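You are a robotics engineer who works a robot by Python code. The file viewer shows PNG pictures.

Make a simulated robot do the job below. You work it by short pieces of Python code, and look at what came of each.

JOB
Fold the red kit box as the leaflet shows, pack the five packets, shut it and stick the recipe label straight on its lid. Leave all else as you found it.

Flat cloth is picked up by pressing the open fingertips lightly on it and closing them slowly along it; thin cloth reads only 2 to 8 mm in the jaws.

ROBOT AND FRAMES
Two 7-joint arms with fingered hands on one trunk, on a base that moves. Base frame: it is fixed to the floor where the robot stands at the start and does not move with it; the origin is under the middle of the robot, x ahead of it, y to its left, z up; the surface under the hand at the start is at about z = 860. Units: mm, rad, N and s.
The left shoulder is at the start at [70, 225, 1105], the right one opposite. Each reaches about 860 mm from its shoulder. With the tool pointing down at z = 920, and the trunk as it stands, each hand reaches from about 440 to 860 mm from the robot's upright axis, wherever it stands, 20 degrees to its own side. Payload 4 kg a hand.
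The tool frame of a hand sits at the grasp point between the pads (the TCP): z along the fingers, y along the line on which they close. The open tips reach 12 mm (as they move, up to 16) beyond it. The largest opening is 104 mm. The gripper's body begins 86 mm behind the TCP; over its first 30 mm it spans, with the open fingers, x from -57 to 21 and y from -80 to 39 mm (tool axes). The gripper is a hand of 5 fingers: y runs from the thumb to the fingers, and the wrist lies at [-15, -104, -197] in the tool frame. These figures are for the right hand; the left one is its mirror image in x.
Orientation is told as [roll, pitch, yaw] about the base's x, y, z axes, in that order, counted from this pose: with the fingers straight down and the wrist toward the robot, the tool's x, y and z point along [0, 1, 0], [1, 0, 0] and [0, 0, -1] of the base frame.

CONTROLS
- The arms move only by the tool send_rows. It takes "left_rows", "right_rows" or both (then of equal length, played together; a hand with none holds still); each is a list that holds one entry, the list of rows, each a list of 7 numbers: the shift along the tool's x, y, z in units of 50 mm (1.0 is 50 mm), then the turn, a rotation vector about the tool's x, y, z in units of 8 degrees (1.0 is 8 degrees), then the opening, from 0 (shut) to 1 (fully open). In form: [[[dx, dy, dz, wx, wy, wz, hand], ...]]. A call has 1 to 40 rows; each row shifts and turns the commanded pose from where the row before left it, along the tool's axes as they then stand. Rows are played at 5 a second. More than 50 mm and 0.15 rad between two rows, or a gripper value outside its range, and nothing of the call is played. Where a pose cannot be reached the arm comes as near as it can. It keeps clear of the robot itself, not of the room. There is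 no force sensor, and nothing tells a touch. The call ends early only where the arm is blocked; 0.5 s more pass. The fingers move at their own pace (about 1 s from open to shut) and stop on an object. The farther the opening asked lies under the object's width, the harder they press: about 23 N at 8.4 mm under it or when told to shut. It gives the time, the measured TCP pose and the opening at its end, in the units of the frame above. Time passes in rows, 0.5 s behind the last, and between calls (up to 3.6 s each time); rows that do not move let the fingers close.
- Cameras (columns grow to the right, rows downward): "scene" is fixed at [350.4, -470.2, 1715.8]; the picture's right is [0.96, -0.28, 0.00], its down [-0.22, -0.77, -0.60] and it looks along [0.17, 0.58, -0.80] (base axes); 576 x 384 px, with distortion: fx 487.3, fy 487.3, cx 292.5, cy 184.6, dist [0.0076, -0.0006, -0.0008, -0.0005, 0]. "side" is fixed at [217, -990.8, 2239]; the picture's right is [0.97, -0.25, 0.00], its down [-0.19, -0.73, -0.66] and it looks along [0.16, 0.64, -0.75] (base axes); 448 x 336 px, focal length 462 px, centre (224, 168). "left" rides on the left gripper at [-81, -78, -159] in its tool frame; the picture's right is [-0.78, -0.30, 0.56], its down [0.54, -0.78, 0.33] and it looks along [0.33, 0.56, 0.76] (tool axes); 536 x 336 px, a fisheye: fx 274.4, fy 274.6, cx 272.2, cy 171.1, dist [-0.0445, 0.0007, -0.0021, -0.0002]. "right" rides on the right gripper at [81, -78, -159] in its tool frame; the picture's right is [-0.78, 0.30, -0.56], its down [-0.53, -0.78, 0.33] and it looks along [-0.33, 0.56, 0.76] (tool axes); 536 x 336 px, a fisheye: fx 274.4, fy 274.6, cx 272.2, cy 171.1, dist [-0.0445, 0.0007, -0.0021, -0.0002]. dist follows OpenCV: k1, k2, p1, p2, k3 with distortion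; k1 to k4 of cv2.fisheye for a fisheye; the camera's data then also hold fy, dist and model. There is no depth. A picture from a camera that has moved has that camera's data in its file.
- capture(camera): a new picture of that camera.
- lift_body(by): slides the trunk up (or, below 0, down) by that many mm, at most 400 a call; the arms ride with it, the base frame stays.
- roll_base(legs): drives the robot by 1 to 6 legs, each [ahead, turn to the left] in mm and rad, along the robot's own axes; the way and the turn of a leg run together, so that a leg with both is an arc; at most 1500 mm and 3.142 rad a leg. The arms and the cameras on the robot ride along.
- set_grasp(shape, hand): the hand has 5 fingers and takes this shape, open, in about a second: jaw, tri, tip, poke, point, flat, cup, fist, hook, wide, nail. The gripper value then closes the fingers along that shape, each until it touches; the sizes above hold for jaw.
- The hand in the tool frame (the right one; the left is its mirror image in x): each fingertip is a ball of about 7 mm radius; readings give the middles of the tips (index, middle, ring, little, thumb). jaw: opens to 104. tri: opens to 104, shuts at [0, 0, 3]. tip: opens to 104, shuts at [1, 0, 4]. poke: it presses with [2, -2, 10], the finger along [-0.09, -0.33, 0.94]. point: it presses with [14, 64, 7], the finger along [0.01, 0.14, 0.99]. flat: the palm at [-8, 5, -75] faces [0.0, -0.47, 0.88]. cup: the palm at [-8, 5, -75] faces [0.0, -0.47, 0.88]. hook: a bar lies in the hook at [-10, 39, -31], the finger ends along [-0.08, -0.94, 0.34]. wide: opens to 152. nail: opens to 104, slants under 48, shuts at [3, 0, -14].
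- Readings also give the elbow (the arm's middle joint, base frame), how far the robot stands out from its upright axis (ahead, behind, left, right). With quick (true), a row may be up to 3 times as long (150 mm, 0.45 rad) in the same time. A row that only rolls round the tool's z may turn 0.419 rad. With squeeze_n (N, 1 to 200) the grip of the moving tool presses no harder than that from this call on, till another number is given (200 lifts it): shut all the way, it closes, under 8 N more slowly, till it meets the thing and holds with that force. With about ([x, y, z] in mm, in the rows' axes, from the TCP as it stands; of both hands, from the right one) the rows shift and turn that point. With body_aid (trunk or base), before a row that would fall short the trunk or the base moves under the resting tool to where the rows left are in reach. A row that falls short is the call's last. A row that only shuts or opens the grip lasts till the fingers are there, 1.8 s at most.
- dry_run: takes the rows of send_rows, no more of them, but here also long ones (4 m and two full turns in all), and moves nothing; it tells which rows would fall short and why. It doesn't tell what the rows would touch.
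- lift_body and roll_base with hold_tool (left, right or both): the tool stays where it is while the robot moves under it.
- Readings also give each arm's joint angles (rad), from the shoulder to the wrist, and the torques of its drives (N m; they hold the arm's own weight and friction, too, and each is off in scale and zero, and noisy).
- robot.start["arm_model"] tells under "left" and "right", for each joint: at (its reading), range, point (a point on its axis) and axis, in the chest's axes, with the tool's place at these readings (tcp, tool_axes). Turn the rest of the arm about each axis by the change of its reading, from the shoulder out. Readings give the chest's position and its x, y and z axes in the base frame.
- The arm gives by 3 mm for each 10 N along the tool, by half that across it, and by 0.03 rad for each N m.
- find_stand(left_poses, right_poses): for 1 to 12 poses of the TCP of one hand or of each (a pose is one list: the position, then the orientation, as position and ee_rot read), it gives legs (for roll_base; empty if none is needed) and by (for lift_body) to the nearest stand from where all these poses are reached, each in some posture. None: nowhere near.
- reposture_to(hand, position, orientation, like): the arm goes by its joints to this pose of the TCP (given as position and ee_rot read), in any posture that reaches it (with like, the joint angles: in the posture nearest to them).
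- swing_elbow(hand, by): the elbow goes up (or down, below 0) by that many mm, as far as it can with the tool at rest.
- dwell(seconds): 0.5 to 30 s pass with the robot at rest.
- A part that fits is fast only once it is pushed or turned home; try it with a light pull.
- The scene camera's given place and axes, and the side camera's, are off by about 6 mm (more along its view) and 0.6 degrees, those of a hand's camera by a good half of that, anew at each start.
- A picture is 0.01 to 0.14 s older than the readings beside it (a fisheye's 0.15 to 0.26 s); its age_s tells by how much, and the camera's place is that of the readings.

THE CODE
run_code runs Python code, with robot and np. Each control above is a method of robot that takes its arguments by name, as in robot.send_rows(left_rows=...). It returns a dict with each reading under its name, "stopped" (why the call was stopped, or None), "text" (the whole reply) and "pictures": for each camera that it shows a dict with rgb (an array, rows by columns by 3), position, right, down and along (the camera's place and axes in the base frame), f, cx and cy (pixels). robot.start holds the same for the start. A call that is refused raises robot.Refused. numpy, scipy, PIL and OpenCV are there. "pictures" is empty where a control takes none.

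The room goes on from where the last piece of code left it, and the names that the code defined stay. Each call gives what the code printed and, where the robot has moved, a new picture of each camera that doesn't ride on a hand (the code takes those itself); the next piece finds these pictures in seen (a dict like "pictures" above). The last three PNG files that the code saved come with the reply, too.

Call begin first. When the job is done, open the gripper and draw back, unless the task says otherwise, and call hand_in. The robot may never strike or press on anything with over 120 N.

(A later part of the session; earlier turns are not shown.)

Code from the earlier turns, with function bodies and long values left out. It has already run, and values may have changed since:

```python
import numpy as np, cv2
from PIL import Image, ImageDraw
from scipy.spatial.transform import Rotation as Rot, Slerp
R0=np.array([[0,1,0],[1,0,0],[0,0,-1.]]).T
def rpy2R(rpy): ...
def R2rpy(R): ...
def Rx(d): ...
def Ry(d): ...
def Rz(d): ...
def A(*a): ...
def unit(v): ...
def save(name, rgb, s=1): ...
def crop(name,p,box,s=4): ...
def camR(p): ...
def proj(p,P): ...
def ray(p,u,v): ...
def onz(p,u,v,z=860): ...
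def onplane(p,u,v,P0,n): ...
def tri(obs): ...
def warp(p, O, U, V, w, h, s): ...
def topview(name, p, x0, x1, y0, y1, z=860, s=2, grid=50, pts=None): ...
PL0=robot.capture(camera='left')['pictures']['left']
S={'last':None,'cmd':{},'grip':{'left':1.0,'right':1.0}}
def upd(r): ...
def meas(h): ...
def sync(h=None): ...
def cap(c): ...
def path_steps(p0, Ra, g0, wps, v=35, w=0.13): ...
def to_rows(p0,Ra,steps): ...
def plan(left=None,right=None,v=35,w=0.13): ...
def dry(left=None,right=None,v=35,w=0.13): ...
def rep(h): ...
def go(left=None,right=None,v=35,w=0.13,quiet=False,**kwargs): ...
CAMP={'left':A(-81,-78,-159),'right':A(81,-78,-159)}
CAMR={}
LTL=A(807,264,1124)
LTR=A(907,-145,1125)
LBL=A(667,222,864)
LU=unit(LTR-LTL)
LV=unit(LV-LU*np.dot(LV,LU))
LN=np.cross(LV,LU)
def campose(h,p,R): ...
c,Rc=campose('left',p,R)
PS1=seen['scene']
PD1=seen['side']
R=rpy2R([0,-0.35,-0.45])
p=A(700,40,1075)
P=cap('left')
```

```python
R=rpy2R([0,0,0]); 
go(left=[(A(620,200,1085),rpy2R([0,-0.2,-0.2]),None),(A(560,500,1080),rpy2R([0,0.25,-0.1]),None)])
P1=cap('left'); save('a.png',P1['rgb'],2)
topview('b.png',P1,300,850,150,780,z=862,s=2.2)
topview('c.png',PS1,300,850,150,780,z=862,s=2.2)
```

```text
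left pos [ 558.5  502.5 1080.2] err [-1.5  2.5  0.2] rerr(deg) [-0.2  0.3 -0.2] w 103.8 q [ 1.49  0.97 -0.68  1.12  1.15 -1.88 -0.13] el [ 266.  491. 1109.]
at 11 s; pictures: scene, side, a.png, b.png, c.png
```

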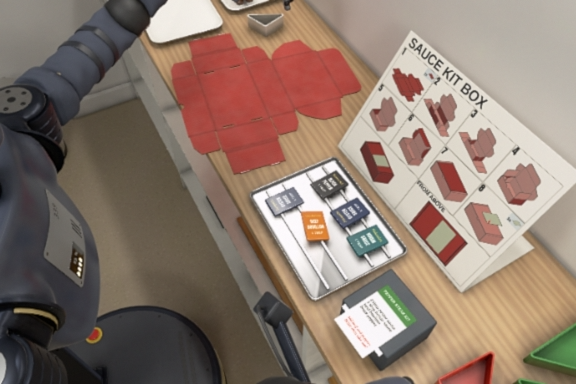

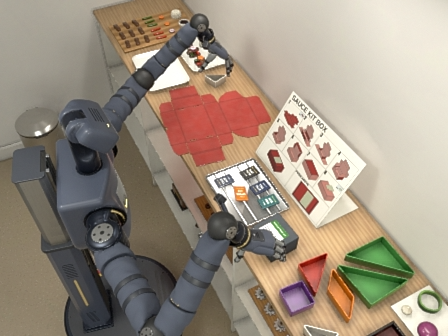

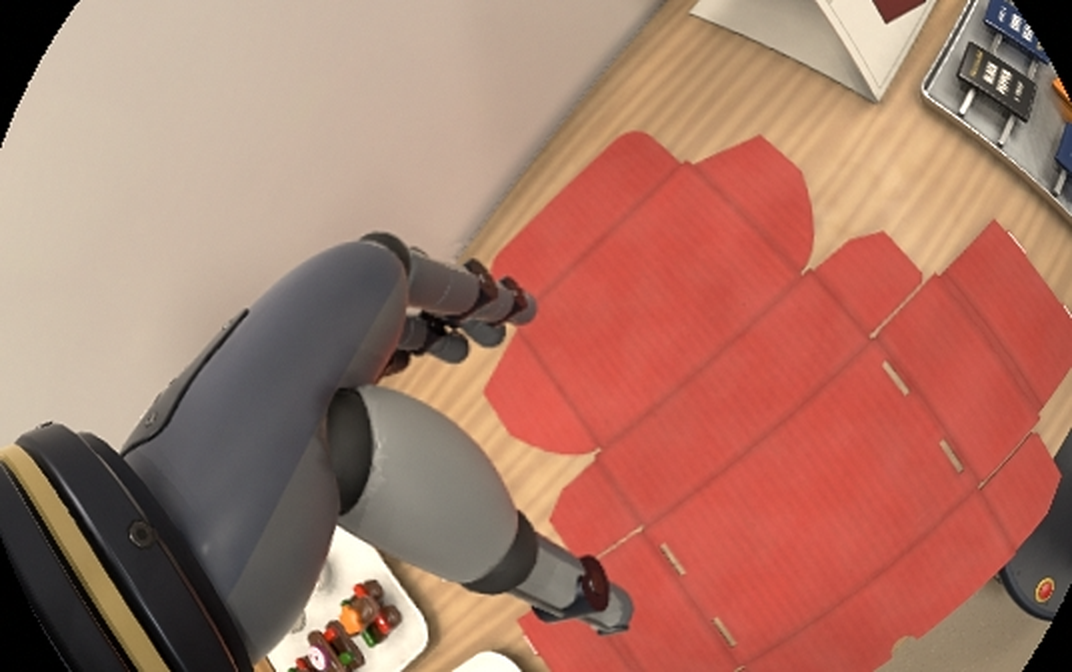

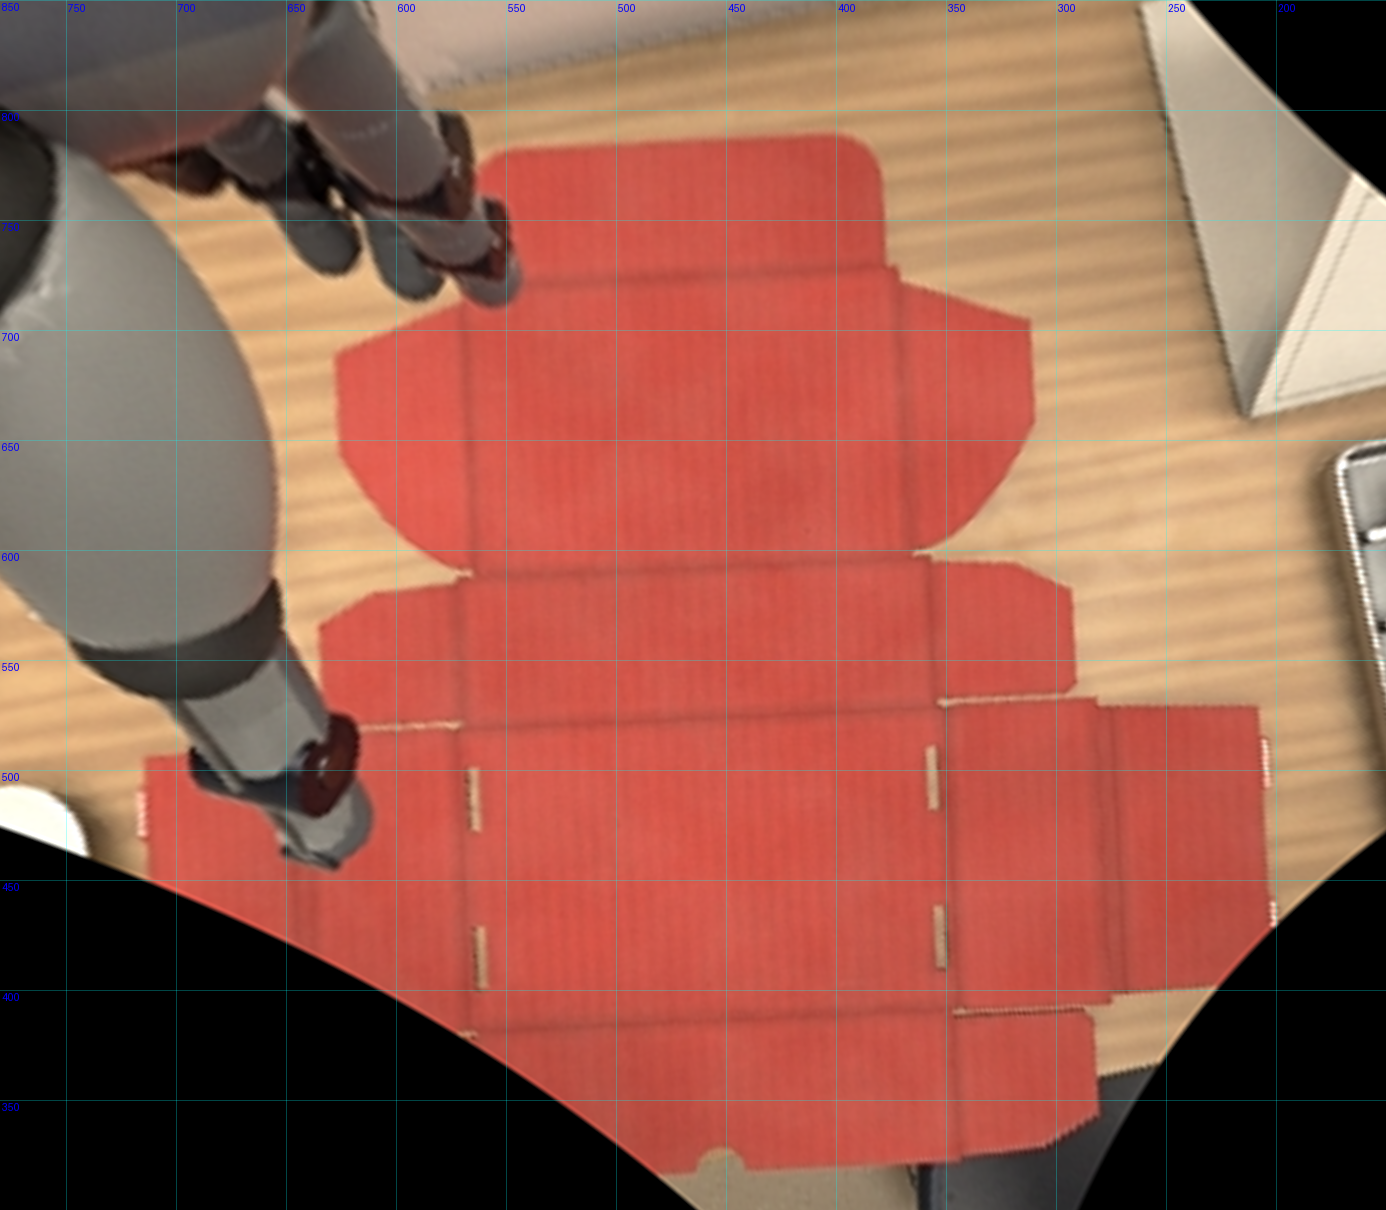

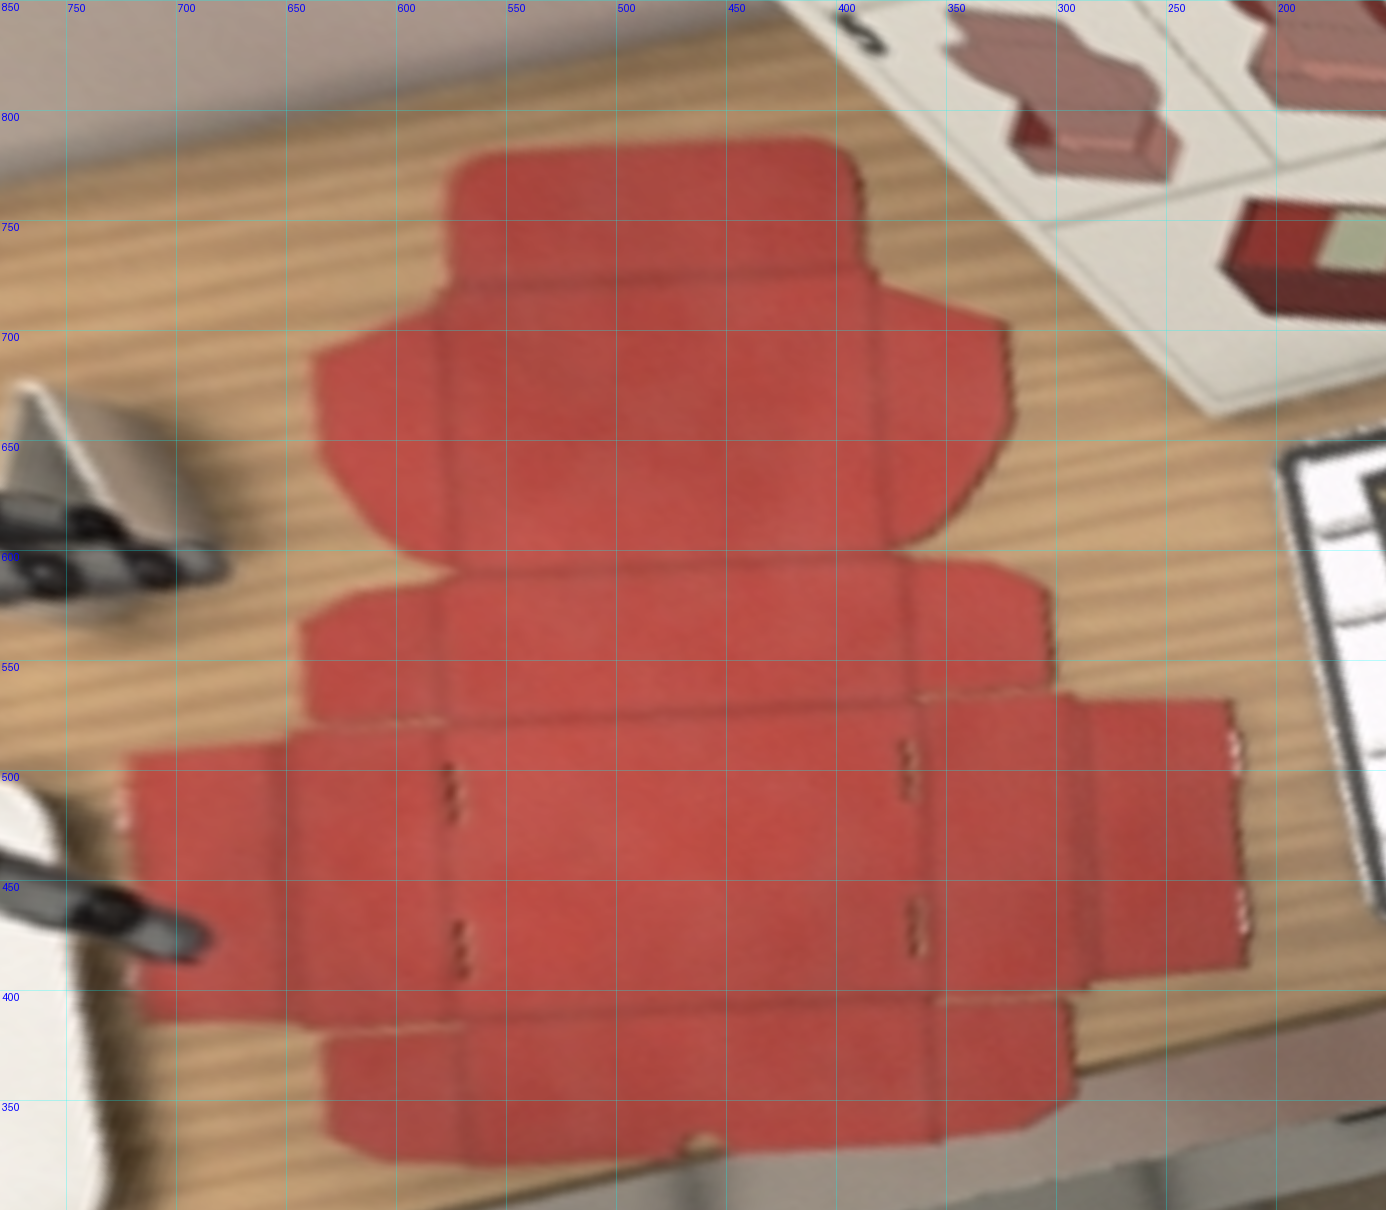

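```python
VIEWS=[]
def view(h):
    p=cap(h); pt,Rt=meas(h); p=dict(p); p['hand']=h; p['tcp']=pt; p['R']=Rt; p['cmd']=S['cmd'][h]; p['t']=S['last']['t']
    VIEWS.append(p); return p
for i in range(3):
    go(left=(None,None,None))
    p=view('left'); print(p['R'].T@(p['position']-p['tcp']), S['last']['chest position'],S['last']['robot x, y, heading'])
for i in range(2):
    go(left=(A(500,450,1080),None,None))
    go(left=(A(560,500,1080),None,None))
print(S['last']['text'])
```

```text
left pos [ 558.1  501.8 1081.8] err [-1.9  1.8  1.8] rerr(deg) [-0.1  0.3 -0.2] w 103.8 q [ 1.49  0.97 -0.68  1.12  1.15 -1.88 -0.13] el [ 264.  491. 1104.]
[ -79.981  -77.058 -158.868] [0.0, 0.4, 1106.2] [2.5, 0.3, -0.002]
left pos [ 558.3  501.8 1081.8] err [-1.7  1.8  1.8] rerr(deg) [-0.1  0.3 -0.2] w 103.8 q [ 1.49  0.97 -0.68  1.12  1.15 -1.88 -0.13] el [ 264.  491. 1104.]
[ -79.991  -77.155 -158.843] [0.1, 0.4, 1106.2] [2.5, 0.3, -0.002]
left pos [ 558.3  501.7 1081.8] err [-1.7  1.7  1.8] rerr(deg) [-0.1  0.3 -0.2] w 103.8 q [ 1.49  0.97 -0.68  1.12  1.15 -1.88 -0.13] el [ 264.  491. 1104.]
[ -79.991  -77.155 -158.843] [0.1, 0.4, 1106.2] [2.5, 0.3, -0.002]
left pos [ 497.4  449.4 1077.1] err [-2.6 -0.6 -2.9] rerr(deg) [-0.1  0.2 -0.2] w 103.8 q [ 1.39  1.15 -0.68  1.54  1.36 -1.9   0.16] el [ 217.  519. 1092.]
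left pos [ 559.7  499.2 1079.7] err [-0.3 -0.8 -0.3] rerr(deg) [-0.   0.2 -0.2] w 103.8 q [ 1.52  0.99 -0.75  1.12  1.19 -1.85 -0.11] el [ 264.  496. 1109.]
left pos [ 500.1  447.9 1079.6] err [ 0.1 -2.1 -0.4] rerr(deg) [ 0.2 -0.1  0. ] w 103.8 q [ 1.39  1.15 -0.7   1.54  1.36 -1.89  0.16] el [ 218.  522. 1096.]
left pos [ 558.7  497.4 1079.4] err [-1.3 -2.6 -0.6] rerr(deg) [-0.2  0.3 -0.1] w 103.8 q [ 1.51  1.   -0.75  1.14  1.2  -1.85 -0.1 ] el [ 260.  495. 1112.]
t: 16.4
left_position: [558.7, 497.4, 1079.4]
left_ee_rot: [-0.004, 0.255, -0.102]
left_gripper_width: 103.8
left_shape: jaw
left_fingertips: [[-6.7, 58.7, 2.6], [10.9, 58.6, 3.4], [28.4, 60.2, -0.2], [43.1, 57.0, -19.6], [0.0, -58.8, 2.6]]
left_joint angles: [1.513, 0.998, -0.75, 1.141, 1.204, -1.852, -0.098]
left_joint torques: [13.51, 1.56, 4.36, 3.27, -0.02, 0.55, 0.01]
left_elbow: [260.3, 494.7, 1112.2]
right_position: [468.8, -383.1, 1129.6]
right_ee_rot: [0.0, 0.0, 0.0]
right_gripper_width: 103.5
right_shape: jaw
right_fingertips: [[5.7, 58.8, 2.6], [-10.6, 58.3, 4.6], [-28.2, 58.6, 0.0], [-42.0, 56.2, -19.3], [0.1, -58.1, 1.9]]
right_joint angles: [1.695, 1.307, -0.965, 1.895, -1.665, 1.705, -2.599]
right_joint torques: [7.72, -1.3, 5.65, -0.91, -0.07, -0.46, 0.02]
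right_elbow: [171.6, -538.2, 1128.5]
left joints allow a turn about the tool's z of: [0.873, -2.094]
trunk travel left (down, up): [-600.0, 340.0]
robot x, y, heading: [2.5, 0.3, -0.002]
stands out: [644.0, 270.0, 575.0, 611.0]
chest position: [1.2, 0.4, 1107.6]
chest axes: [[1.0, 0.0, -0.0006], [0.0, 1.0, 0.0], [0.0006, 0.0, 1.0]]
at 16 s; pictures: scene, side
```

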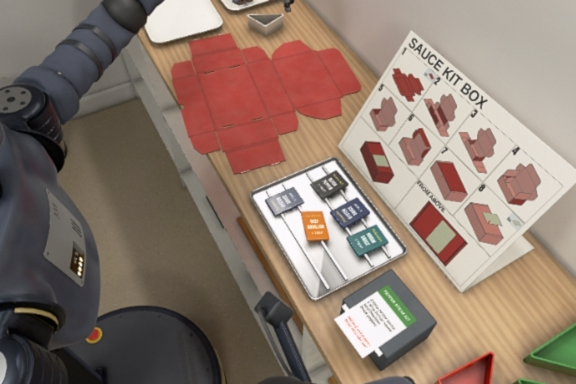

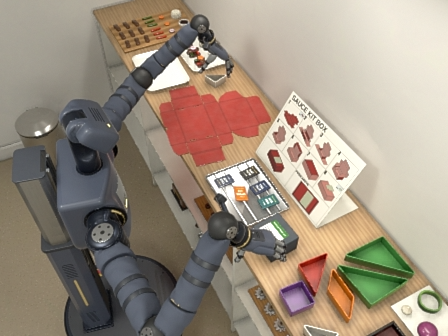

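```python
CAMP={'left':A(-81,-78,-159),'right':A(81,-78,-159)}
def tcp_from_cam(p):
    h=p['hand']; R=camR(p)@CAMR[h].T; return p['position']-R@CAMP[h],R
poses=[(A(560,500,1080),[0,0.25,-0.1]),(A(520,560,1000),[0,0.2,-0.3]),(A(480,450,960),[0,0.1,0.0]),(A(470,330,960),[0,0.0,0.3]),(A(600,330,960),[0,-0.1,0.3]),(A(620,560,980),[0,0.0,-0.3])]
for i,(p,e) in enumerate(poses):
    go(left=(p,rpy2R(e),None),quiet=True)
    v=view('left'); t,R=tcp_from_cam(v)
    print('meas-cmd',(v['tcp']-p).round(1),'cam-cmd',(t-p).round(1),np.degrees(Rot.from_matrix(R@v['cmd'][1].T).as_rotvec()).round(2))
ims=[v['rgb'] for v in VIEWS[-6:]]
save('a.png',np.vstack([np.hstack(ims[0:2]),np.hstack(ims[2:4]),np.hstack(ims[4:6])]),1.5)
```

```text
meas-cmd [-1.6 -2.3 -0.7] cam-cmd [-1.4 -2.5 -1.3] [-0.    0.08  0.05]
meas-cmd [-1.2  1.5 -1.6] cam-cmd [-0.7  2.4 -1.6] [-0.02 -0.03  0.09]
meas-cmd [-0.2  0.9 -1.4] cam-cmd [ 1.2 -0.7 -1.2] [-0.22  0.01 -0.2 ]
meas-cmd [-0.4 -1.5 -1. ] cam-cmd [-1.2 -0.6 -2. ] [ 0.16 -0.03  0.22]
meas-cmd [-0.7  2.   0.2] cam-cmd [-2.   1.7 -2.4] [-0.07  0.25  0.04]
meas-cmd [-1.2 -0.6 -0.2] cam-cmd [ 0.4 -0.1 -0.7] [ 0.01  0.03 -0.11]
at 24 s; pictures: scene, side, a.png
```

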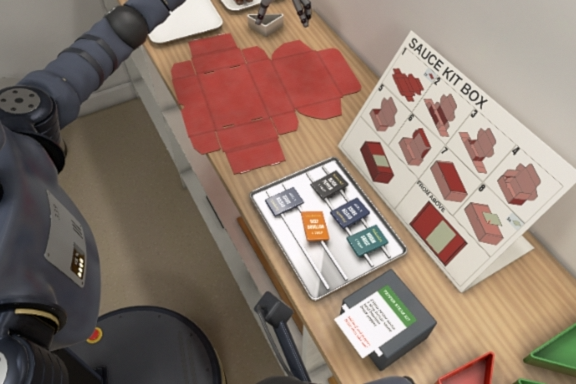

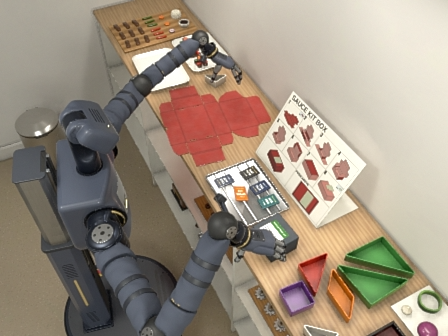

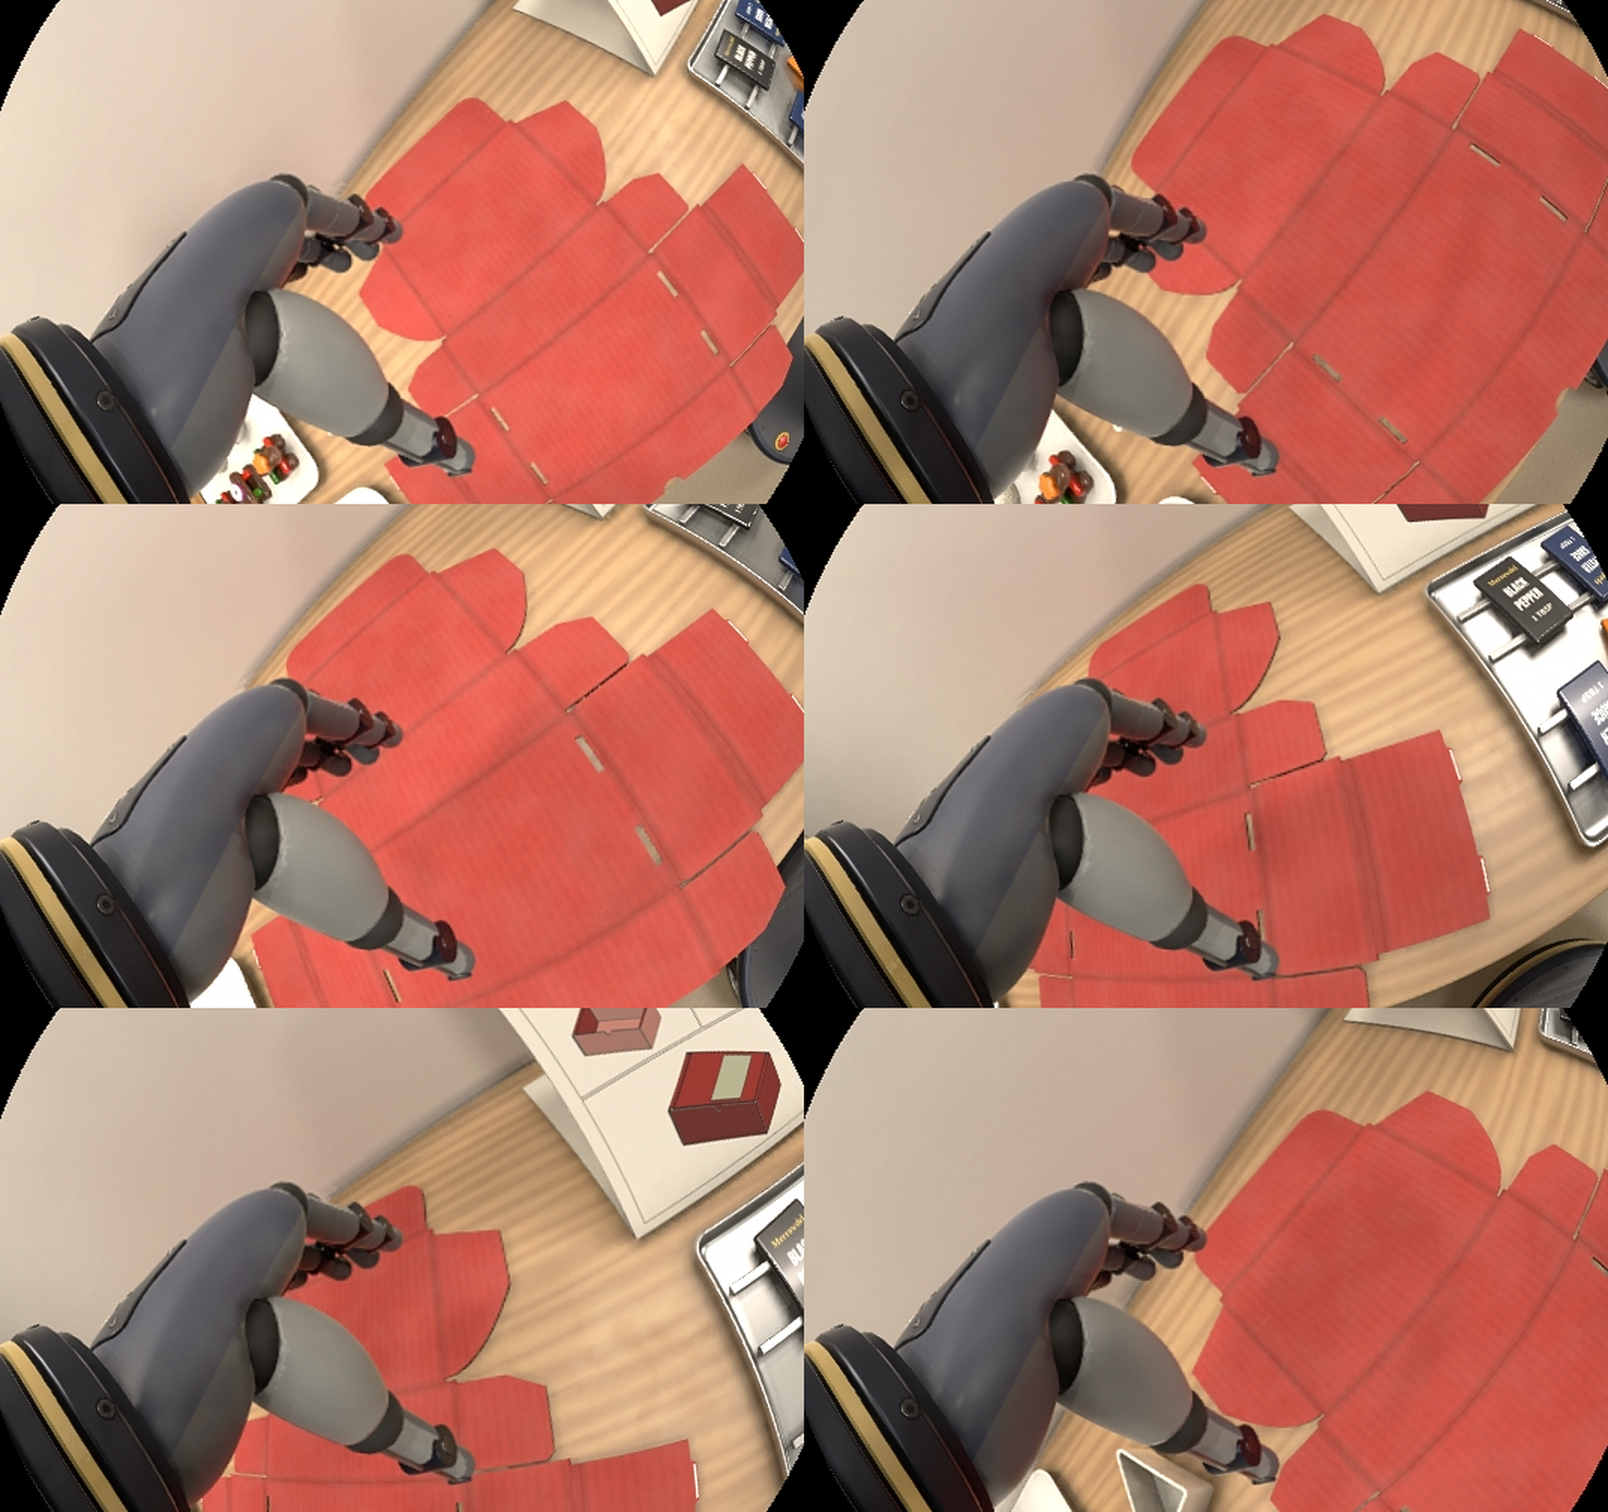

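```python
from scipy.optimize import least_squares
V6=VIEWS[-6:]
def b2w(c,r): return A(850-r/2.2,780-c/2.2,862)
feat={'tuckR':(893,268),'dustR1':(1030,320),'dustR2':(1034,422),'lidR':(915,553),'bfR1':(1017,564),'bfR2':(1071,590),'bfR3':(1076,685),'slitBR':(940,703),
'swR':(1097,700),'inR1':(1257,707),'inR2':(1272,985),'swR2':(1110,998),'slitFR':(955,1012),'slotR1':(932,777),'slotR2':(940,937),'slotL1':(475,800),'slotL2':(481,958),
'slitBL':(460,725),'lidL':(470,574),'bfL1':(373,594),'bfL2':(320,625),'dustL1':(336,355),'dustL2':(340,453),'ffR1':(1098,1113),'notch':(721,1150),'tuckRc':(865,145),'inL1':(146,758),'leaf':(1250,415)}
handmask=np.zeros((336,536),np.uint8)
cv2.fillPoly(handmask,[np.array([(0,210),(60,205),(120,140),(185,110),(210,115),(272,140),(275,165),(250,185),(215,195),(265,250),(322,285),(322,325),(255,315),(175,270),(130,336),(0,336)])],1)
def patch(p,X,hw=14,s=3):
    im=warp(p,X+A(hw,hw,0),[0,-1,0],[-1,0,0],2*hw,2*hw,s).astype(np.float32)
    return (im[...,1]/(im[...,0]+1))
def visible(p,X,m=6):
    uv=proj(p,[X+A(a,b,0) for a in (-m,m) for b in (-m,m)])
    for u,v in uv:
        if not(3<u<533 and 3<v<333) or np.hypot(u-272,v-171)>270: return False
        if handmask[int(v),int(u)]: return False
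    return True
obs=[]
allv=[P1]+V6+[PL0]
for k,(c,r) in feat.items():
    X=b2w(c,r)
    if not visible(P1,X): continue
    hw=18 if k.startswith('slot') else 10
    T=patch(P1,X,hw)
    for j,p in enumerate(allv):
        if not visible(p,X,hw): continue
        I=patch(p,X,hw+14); res=cv2.matchTemplate(I,T,cv2.TM_CCOEFF_NORMED); _,mx,_,loc=cv2.minMaxLoc(res)
        if mx<0.75: continue
        Xm=X+A(14-loc[1]/3,14-loc[0]/3,0)
        obs.append((k,j,proj(p,Xm)[0]))
keys=[k for k in feat if sum(o[0]==k for o in obs)>=3]; obs=[o for o in obs if o[0] in keys]
def corr(p,m,e=np.zeros(6)):
    q=dict(p); Rc=camR(p); q['position']=np.asarray(p['position'])+Rc@(m[:3]+e[:3]); Rn=Rc@Rot.from_rotvec(np.radians(m[3:]+e[3:])).as_matrix()
    q['right'],q['down'],q['along']=Rn.T; return q
def f(x):
    m=x[:6]; E=x[6:6+6*len(allv)].reshape(-1,6); X=x[6+6*len(allv):].reshape(-1,3)
    cs=[corr(p,m,E[j]) for j,p in enumerate(allv)]
    r=[(proj(cs[j],X[keys.index(k)])[0]-uv)/0.4 for k,j,uv in obs]
    return np.concatenate(r+[m/A(3,3,3,.35,.35,.35),(E/A(.6,.6,.6,.08,.08,.08)).ravel()])
x0=np.concatenate([np.zeros(6+6*len(allv))]+[b2w(*feat[k]) for k in keys])
sol=least_squares(f,x0,loss='soft_l1'); x=sol.x
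print(len(obs),np.std(sol.fun[:2*len(obs)])*0.4,'mount',x[:6])
XP=dict(zip(keys,x[6+6*len(allv):].reshape(-1,3)))
for k in keys: print(k,XP[k].round(1),sum(o[0]==k for o in obs))
```

```text
133 0.16323486745623667 mount [-0.767  4.671  3.637 -0.069 -0.368 -0.528]
tuckR [727.1 383.1 863.5] 8
dustR1 [703.6 321.6 863.9] 7
dustR2 [657.5 319.4 862.9] 8
lidR [598.9 371.7 861.7] 8
bfR1 [594.  326.9 863.1] 8
bfR2 [582.4 302.5 863.1] 8
bfR3 [540.  299.7 862.4] 7
slitBR [531.  361.1 862.6] 7
swR [533.5 290.3 862.4] 7
inR1 [530.7 219.3 863.5] 7
swR2 [400.  283.4 861.8] 5
slitFR [392.5 352.6 860.3] 5
slotR1 [497.9 364.2 862. ] 6
slotR2 [426.2 359.9 860.8] 5
slotL1 [485.8 570.  860.4] 3
slotL2 [414.7 566.2 861. ] 4
slitBL [519.6 576.8 861.4] 5
lidL [588.4 573.9 859.4] 4
bfL1 [578.  615.4 864.1] 3
notch [328.5 457.4 858. ] 3
tuckRc [781.8 396.8 865. ] 8
leaf [661.8 223.  863.3] 7
at 24 s; pictures: none, as the robot has not moved
```

```python
MOUNT={'left':x[:6].copy(),'right':np.zeros(6)}
def drawtips(p,tips,pt,Rt,s=4,col=(0,255,0),I=None):
    if I is None: I=Image.fromarray(p['rgb']).resize((536*s,336*s),Image.LANCZOS)
    D=ImageDraw.Draw(I)
    for t in tips:
        X=pt+Rt@A(*t); d=unit(X-p['position']); a=unit(np.cross(d,[0,0,1])); b=np.cross(d,a)
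        uv=(proj(p,[X+7*(a*np.cos(q)+b*np.sin(q)) for q in np.linspace(0,6.29,30)])+0.5)*s
        D.line([tuple(q) for q in uv],fill=col)
    return I
v=V6[-1]; t,R=tcp_from_cam(v)
tips=S['last']['left_fingertips']
I=drawtips(v,tips,t,R,6); I=drawtips(corr(v,MOUNT['left']),tips,t,R,6,(0,255,255),I)
I.crop((1050,650,2100,2016)).save('a.png')
```

```text
at 24 s; pictures: a.png
```

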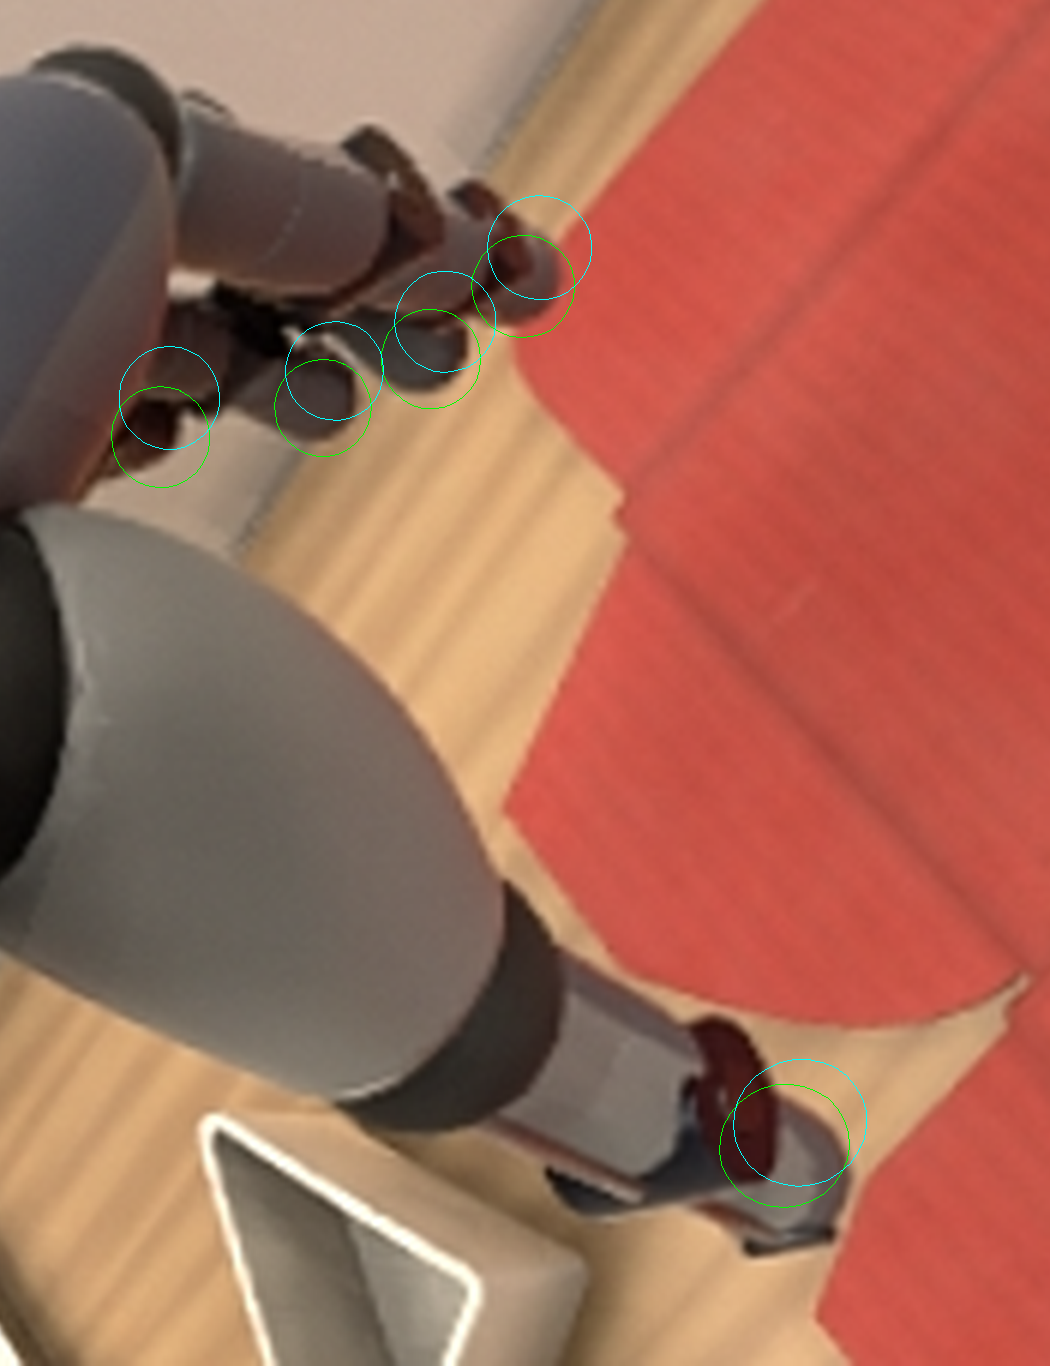

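```python
topview('a.png',seen['side'] if 'side' in seen else PD1,-900,700,-700,1600,z=0,s=0.55,grid=100)
topview('b.png',PD1,100,1100,-700,1300,z=860,s=0.75,grid=100)
for (u,v) in [(752/2,226/2)]: print(onz(PL0,u,v))
```

```text
[664.559 216.126 860.   ]
at 24 s; pictures: a.png, b.png
```

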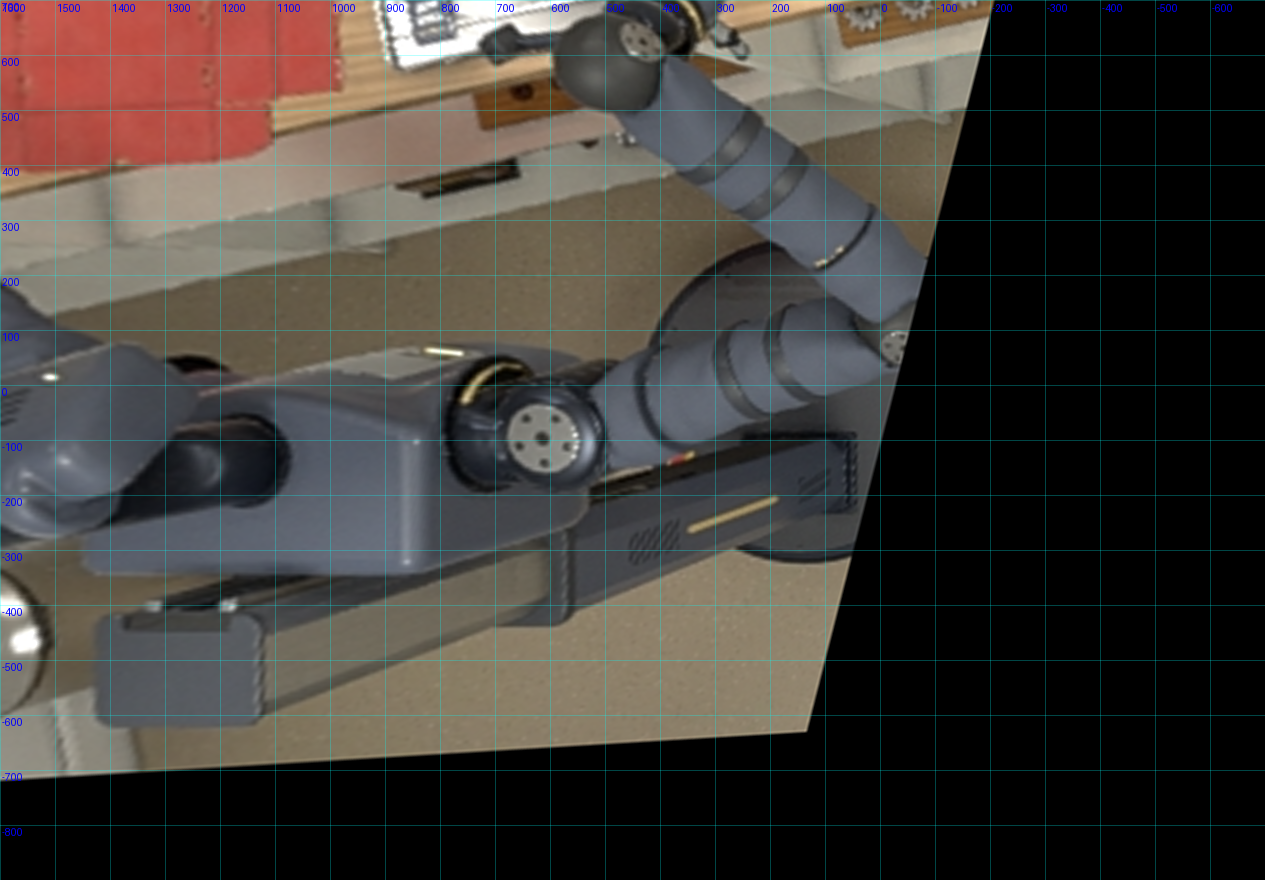

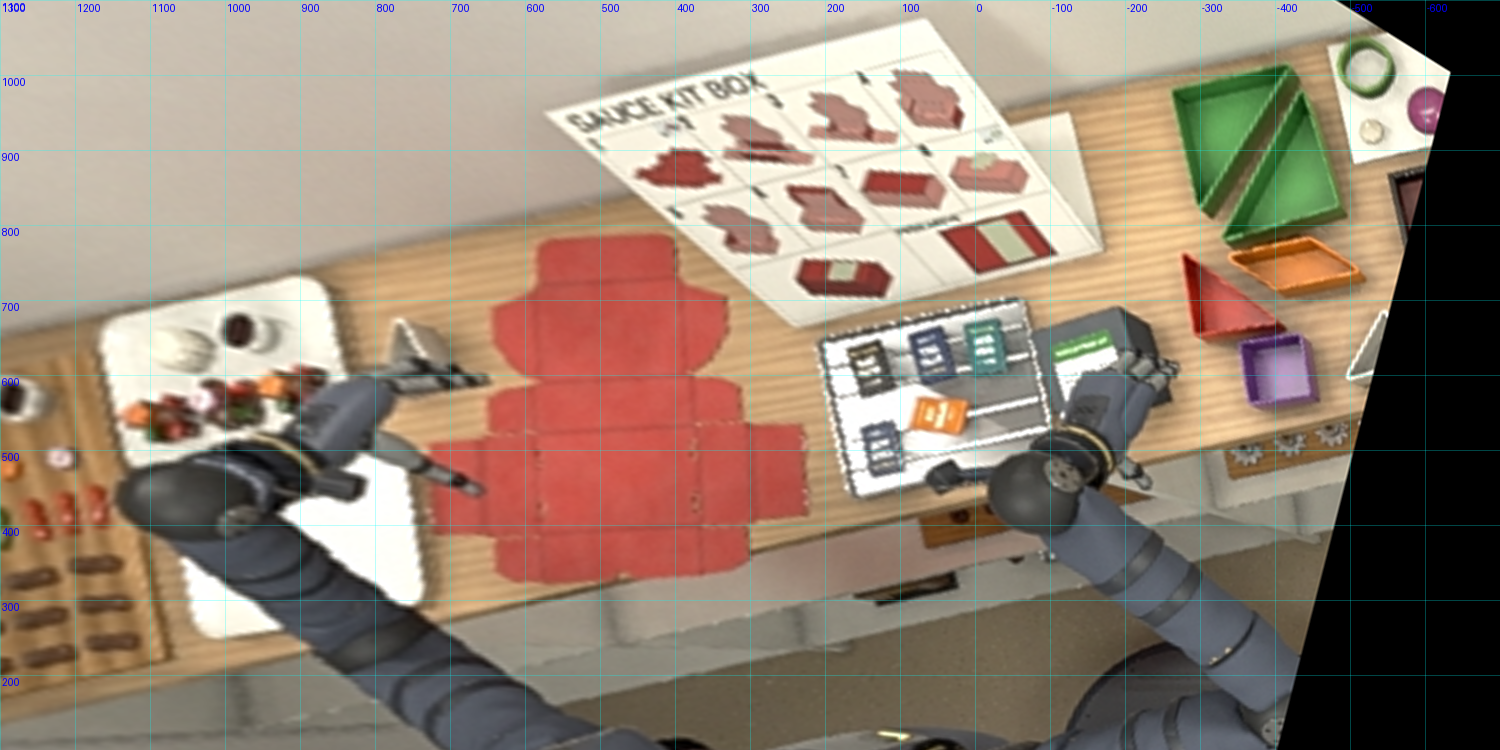

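```python
go(left=(A(520,250,1060),rpy2R([0,0,0]),None),right=(A(520,-250,1060),rpy2R([0,0,0]),None))
r=upd(robot.lift_body(by=150)); print(r['stopped'],r['chest position'])
TH=np.radians(13.5); CA=A(np.cos(TH),np.sin(TH),0); CB=A(-np.sin(TH),np.cos(TH),0)
tgt=-60*CA+335*CB; x0,y0,h0=r['robot x, y, heading']
d=tgt[:2]-A(x0,y0); hb=np.arctan2(-d[1],-d[0]); print(tgt,hb,np.linalg.norm(d))
r=upd(robot.roll_base(legs=[[0,float(hb-h0)],[-float(np.linalg.norm(d)),0],[0,float(TH-hb)]])); print(r['text']); sync()
```

```text
left pos [ 515.3  248.2 1060.2] err [-4.7 -1.8  0.2] rerr(deg) [-0.1 -0.2  0.1] w 103.8 q [ 1.39  0.93 -0.81  2.01  1.17 -1.79  0.86] el [ 278.  484. 1082.]
right pos [ 519.8 -250.8 1062.2] err [-0.2 -0.8  2.2] rerr(deg) [0. 0. 0.] w 104.0 q [ 1.61  1.01 -1.1   2.   -1.87  1.64 -2.24] el [ 258. -496. 1121.]
None [0.7, 1.0, 1258.1]
[-136.546  311.737    0.   ] -1.1508844370787938 341.06748546244745
t: 37.2
left_position: [317.9, 667.1, 1209.6]
left_ee_rot: [0.0, -0.003, 0.202]
left_gripper_width: 103.8
left_shape: jaw
left_fingertips: [[-6.7, 58.7, 2.6], [10.9, 58.6, 3.4], [28.4, 60.2, -0.2], [43.1, 57.0, -19.6], [0.0, -58.8, 2.6]]
left_joint angles: [1.374, 0.935, -0.806, 2.021, 1.162, -1.787, 0.853]
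left_joint torques: [13.5, 1.05, 5.23, 0.28, -0.59, 0.41, -0.07]
left_elbow: [35.3, 848.5, 1229.4]
right_position: [421.8, 177.6, 1211.1]
right_ee_rot: [0.0, -0.001, 0.206]
right_gripper_width: 104.0
right_shape: jaw
right_fingertips: [[5.7, 58.8, 2.6], [-10.6, 58.3, 4.6], [-28.2, 58.6, 0.0], [-42.0, 56.2, -19.3], [0.1, -58.1, 1.9]]
right_joint angles: [1.6, 1.019, -1.1, 2.005, -1.88, 1.637, -2.239]
right_joint torques: [10.64, 0.55, 6.2, -0.48, -0.32, -0.5, 0.09]
right_elbow: [214.6, -117.7, 1271.3]
trunk travel left (down, up): [-753.0, 187.0]
robot x, y, heading: [-142.1, 315.9, 0.205]
stands out: [595.0, 270.0, 561.0, 573.0]
chest position: [-139.1, 317.2, 1258.0]
chest axes: [[0.9792, 0.203, -0.0001], [-0.203, 0.9792, 0.0004], [0.0002, -0.0004, 1.0]]
at 37 s; pictures: scene, side
```

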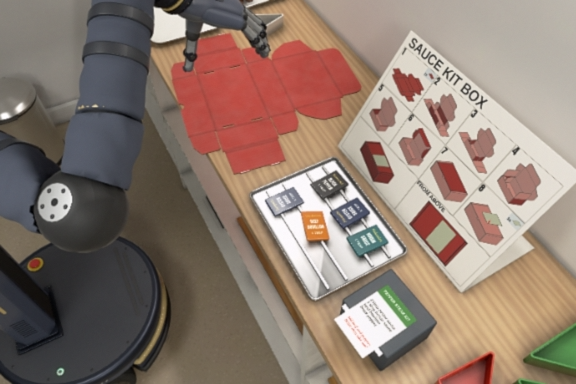

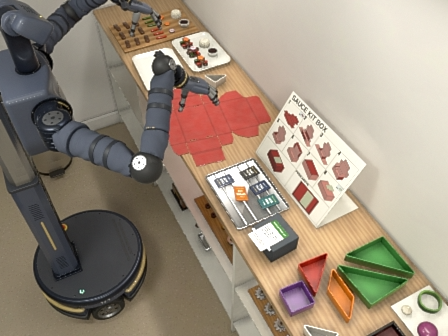

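```python
lib2=r'''
AM=robot.start['arm_model']
def _rot(ax,a):
    x,y,z=ax; c,s=np.cos(a),np.sin(a); C=1-c
    return np.array([[c+x*x*C,x*y*C-z*s,x*z*C+y*s],[y*x*C+z*s,c+y*y*C,y*z*C-x*s],[z*x*C-y*s,z*y*C+x*s,c+z*z*C]])
AMN={h:dict(at=A(*AM[h]['at']),rng=np.array(AM[h]['range']),pt=np.array(AM[h]['point']),ax=np.array([unit(a) for a in AM[h]['axis']]),tcp=A(*AM[h]['tcp']),R=Rot.from_matrix(np.array(AM[h]['tool_axes']).T).as_matrix()) for h in AM}
def chest():
    r=S['last']; return A(*r['chest position']),Rot.from_matrix(np.array(r['chest axes']).T).as_matrix()
def fk(h,q,ch=None):
    m=AMN[h]; t,R=chest() if ch is None else ch; pts=[];axs=[]
    for i in range(7):
        pts.append(t+R@m['pt'][i]); axs.append(R@m['ax'][i])
        Ri=_rot(m['ax'][i],q[i]-m['at'][i]); t=t+R@(m['pt'][i]-Ri@m['pt'][i]); R=R@Ri
    return t+R@m['tcp'],R@m['R'],np.array(pts),np.array(axs)
def ik(h,p,R,q0=None,ch=None,it=60,center=0.15):
    m=AMN[h]; q=A(*(S['last'][h+'_joint angles'] if q0 is None else q0)); lo,hi=m['rng'].T; mid=(lo+hi)/2; half=(hi-lo)/2
    if ch is None: ch=chest()
    for k in range(it):
        t,Rt,pts,axs=fk(h,q,ch)
        e=np.concatenate([(p-t)/300,Rot.from_matrix(R@Rt.T).as_rotvec()])
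        J=np.vstack([np.cross(axs,t-pts).T/300,axs.T])
        free=np.ones(7)
        for _ in range(2):
            Jw=J*free; Jp=Jw.T@np.linalg.inv(Jw@Jw.T+1e-3*np.eye(6))
            z=-center*((q-mid)/half)**5*free*(k<it-8)
            dq=Jp@e+(np.eye(7)-Jp@Jw)@z
            bad=((q<=lo+0.021)&(dq<0))|((q>=hi-0.021)&(dq>0))
            if not bad.any(): break
            free[bad]=0
        dq*=min(1,0.3/(np.abs(dq).max()+1e-9)); q=np.clip(q+dq,lo+0.02,hi-0.02)
    t,Rt,pts,axs=fk(h,q,ch)
    return q,np.linalg.norm(p-t),np.degrees(np.linalg.norm(Rot.from_matrix(R@Rt.T).as_rotvec())),np.minimum(q-lo,hi-q).min(),pts
def settle(hs,n=2,tol=0.9):
    # correct the residual in free air
    for k in range(n):
        kw={}
        for h in ([hs] if isinstance(hs,str) else hs):
            p,R=meas(h); pc,Rc=S['cmd'][h]
            if np.linalg.norm(p-pc)>tol*2:
                S['cmd'][h]=(pc+0.8*(p-pc),Rc); kw[h]=(pc,Rc,None)
        if not kw: break
        go(**kw,quiet=True)
def shape(h,s):
    r=upd(robot.set_grasp(shape=s,hand=h)); S['grip'][h]=1.0; return r
def frame(z,y):
    z=unit(z); y=np.asarray(y,float); y=unit(y-z*(y@z)); return np.array([np.cross(y,z),y,z]).T
'''
open('lib2.py','w').write(lib2); exec(lib2)
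for h in ['left','right']:
    t,R,_,_=fk(h,S['last'][h+'_joint angles']); print(t-meas(h)[0])
sc=PS1; Rs=camR(sc); pc=sc['position']+Rs@A(-40,40,520); print(pc)
best=[]
for ang in range(0,360,20):
  for sg in (1,-1):
    xa=sg*Rs[:,2]; za=np.cos(np.radians(ang))*Rs[:,0]+np.sin(np.radians(ang))*Rs[:,1]
    R=frame(za,np.cross(za,xa)); p=pc-R@A(0,0,-60)
    q,ep,er,mg,_=ik('right',p,R)
    if ep<3 and er<1: print(ang,sg,q.round(2),round(mg,2))
```

```text
[-2.543 -1.25   1.088]
[-1.746 -0.77   0.136]
[ 389.799 -188.85  1276.608]
0 -1 [ 1.28  1.71 -1.07  2.07 -2.61  1.49  0.33] 0.25
20 1 [ 2.04  2.07 -1.82  1.97 -2.84  0.16 -2.98] 0.02
20 -1 [ 1.59  1.5  -1.29  1.91 -2.56  1.9   0.25] 0.1
40 1 [ 1.71  1.99 -1.54  2.08 -2.84  0.65 -2.81] 0.02
60 1 [ 0.59  2.11 -0.71  2.1  -2.66  0.92 -2.4 ] 0.2
60 -1 [ 1.36  0.01  0.91  1.4   1.22  1.54 -0.89] 0.41
80 1 [ 0.96  1.71 -0.69  2.   -2.52  1.57 -2.87] 0.13
80 -1 [ 1.56  0.08  1.18  1.07  0.76  1.7  -0.64] 0.31
100 1 [ 2.08  1.47 -1.73  1.82 -2.51  1.97 -2.95] 0.03
100 -1 [ 1.86  0.27  1.91  0.71  0.    1.99 -0.24] 0.02
260 -1 [ 2.84  2.14 -2.39  1.47 -0.11  0.95 -2.85] 0.12
280 -1 [ 2.71  2.23 -2.23  1.74 -0.43  0.49 -2.56] 0.26
300 -1 [ 2.03  2.06 -1.93  1.96 -1.14 -0.14 -1.59] 0.5
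320 -1 [ 2.41  2.09 -2.07  2.1  -2.78  0.62 -0.05] 0.08
340 -1 [ 1.65  1.87 -1.5   2.14 -2.8   1.04  0.36] 0.07
at 37 s; pictures: none, as the robot has not moved
```

```python
def C(a,b,z): return a*CA+b*CB+A(0,0,z)
RC=Rz(13.5)
pr=C(560,170,1130); Rr=RC@R0
for yaw in (-60,-70,-80,-90):
  Rl=RC@Rz(yaw)@Ry(-45)@R0
  look=Rl@unit([-0.12,0.58,0.77]); cam=pr+Rr@A(0,0,-55)-look*290
  pl=cam-Rl@CAMP['left']
  q,ep,er,mg,_=ik('left',pl,Rl); print(yaw,look,pl,q.round(2),ep,er,mg)
yaw=-80; Rl=RC@Rz(yaw)@Ry(-45)@R0
look=Rl@unit([-0.12,0.58,0.77]); cam=pr+Rr@A(0,0,-55)-look*330; pl=cam-Rl@CAMP['left']
dry(left=(pl,Rl,None),right=(pr,Rr,None))
go(right=(pr,Rr,None)); go(left=(pl,Rl,None))
v=view('left'); save('a.png',v['rgb'],2)
```

```text
-60 [ 0.587 -0.798 -0.138] [ 508.779  461.597 1167.831] [ 1.03  0.5  -0.78  1.5   1.57 -0.64 -0.51] 3.979039320256561e-13 1.716432472003003e-14 0.8986993529345022
-70 [ 0.439 -0.888 -0.138] [ 537.469  458.398 1167.831] [ 1.06  0.28 -0.55  1.16  1.71 -0.96 -0.9 ] 1.1368683772161603e-13 1.7331533144437676e-14 0.6800248806467097
-80 [ 0.279 -0.95  -0.138] [ 565.168  450.265 1167.831] [ 1.25  0.1  -0.44  0.65  1.79 -1.23 -1.24] 4.0990372275064023e-13 8.742423396795803e-15 0.49752771221201103
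-90 [ 0.109 -0.984 -0.138] [ 591.033  437.447 1167.831] [ 1.51 -0.06 -0.49  0.05  1.92 -1.45 -1.57] 36.54501563493091 0.656861715984072 0.020000001936675782
DRY: every row is in reach
left fingertips at the last pose, as now bent (base frame): [[565.0, 446.0, 1212.0], [581.0, 452.0, 1213.0], [596.0, 461.0, 1216.0], [603.0, 481.0, 1227.0], [537.0, 525.0, 1130.0]]
right fingertips at the last pose, as now bent (base frame): [[559.0, 316.0, 1127.0], [564.0, 299.0, 1126.0], [568.0, 283.0, 1130.0], [569.0, 268.0, 1149.0], [446.0, 283.0, 1128.0]]
right pos [ 504.7  297.7 1130.1] err [-0.1  1.7  0.1] rerr(deg) [0.2 0.2 0. ] w 104.0 q [ 1.5   0.65 -1.25  1.66 -2.12  1.46 -2.22] el [ 283.  -16. 1245.]
left pos [ 552.9  488.6 1173. ] err [-1.1  0.3 -0.4] rerr(deg) [-0.1 -0.   0. ] w 103.8 q [ 1.24  0.21 -0.53  0.73  1.91 -1.24 -1.22] el [ 179.  673. 1169.]
at 43 s; pictures: scene, side, a.png
```

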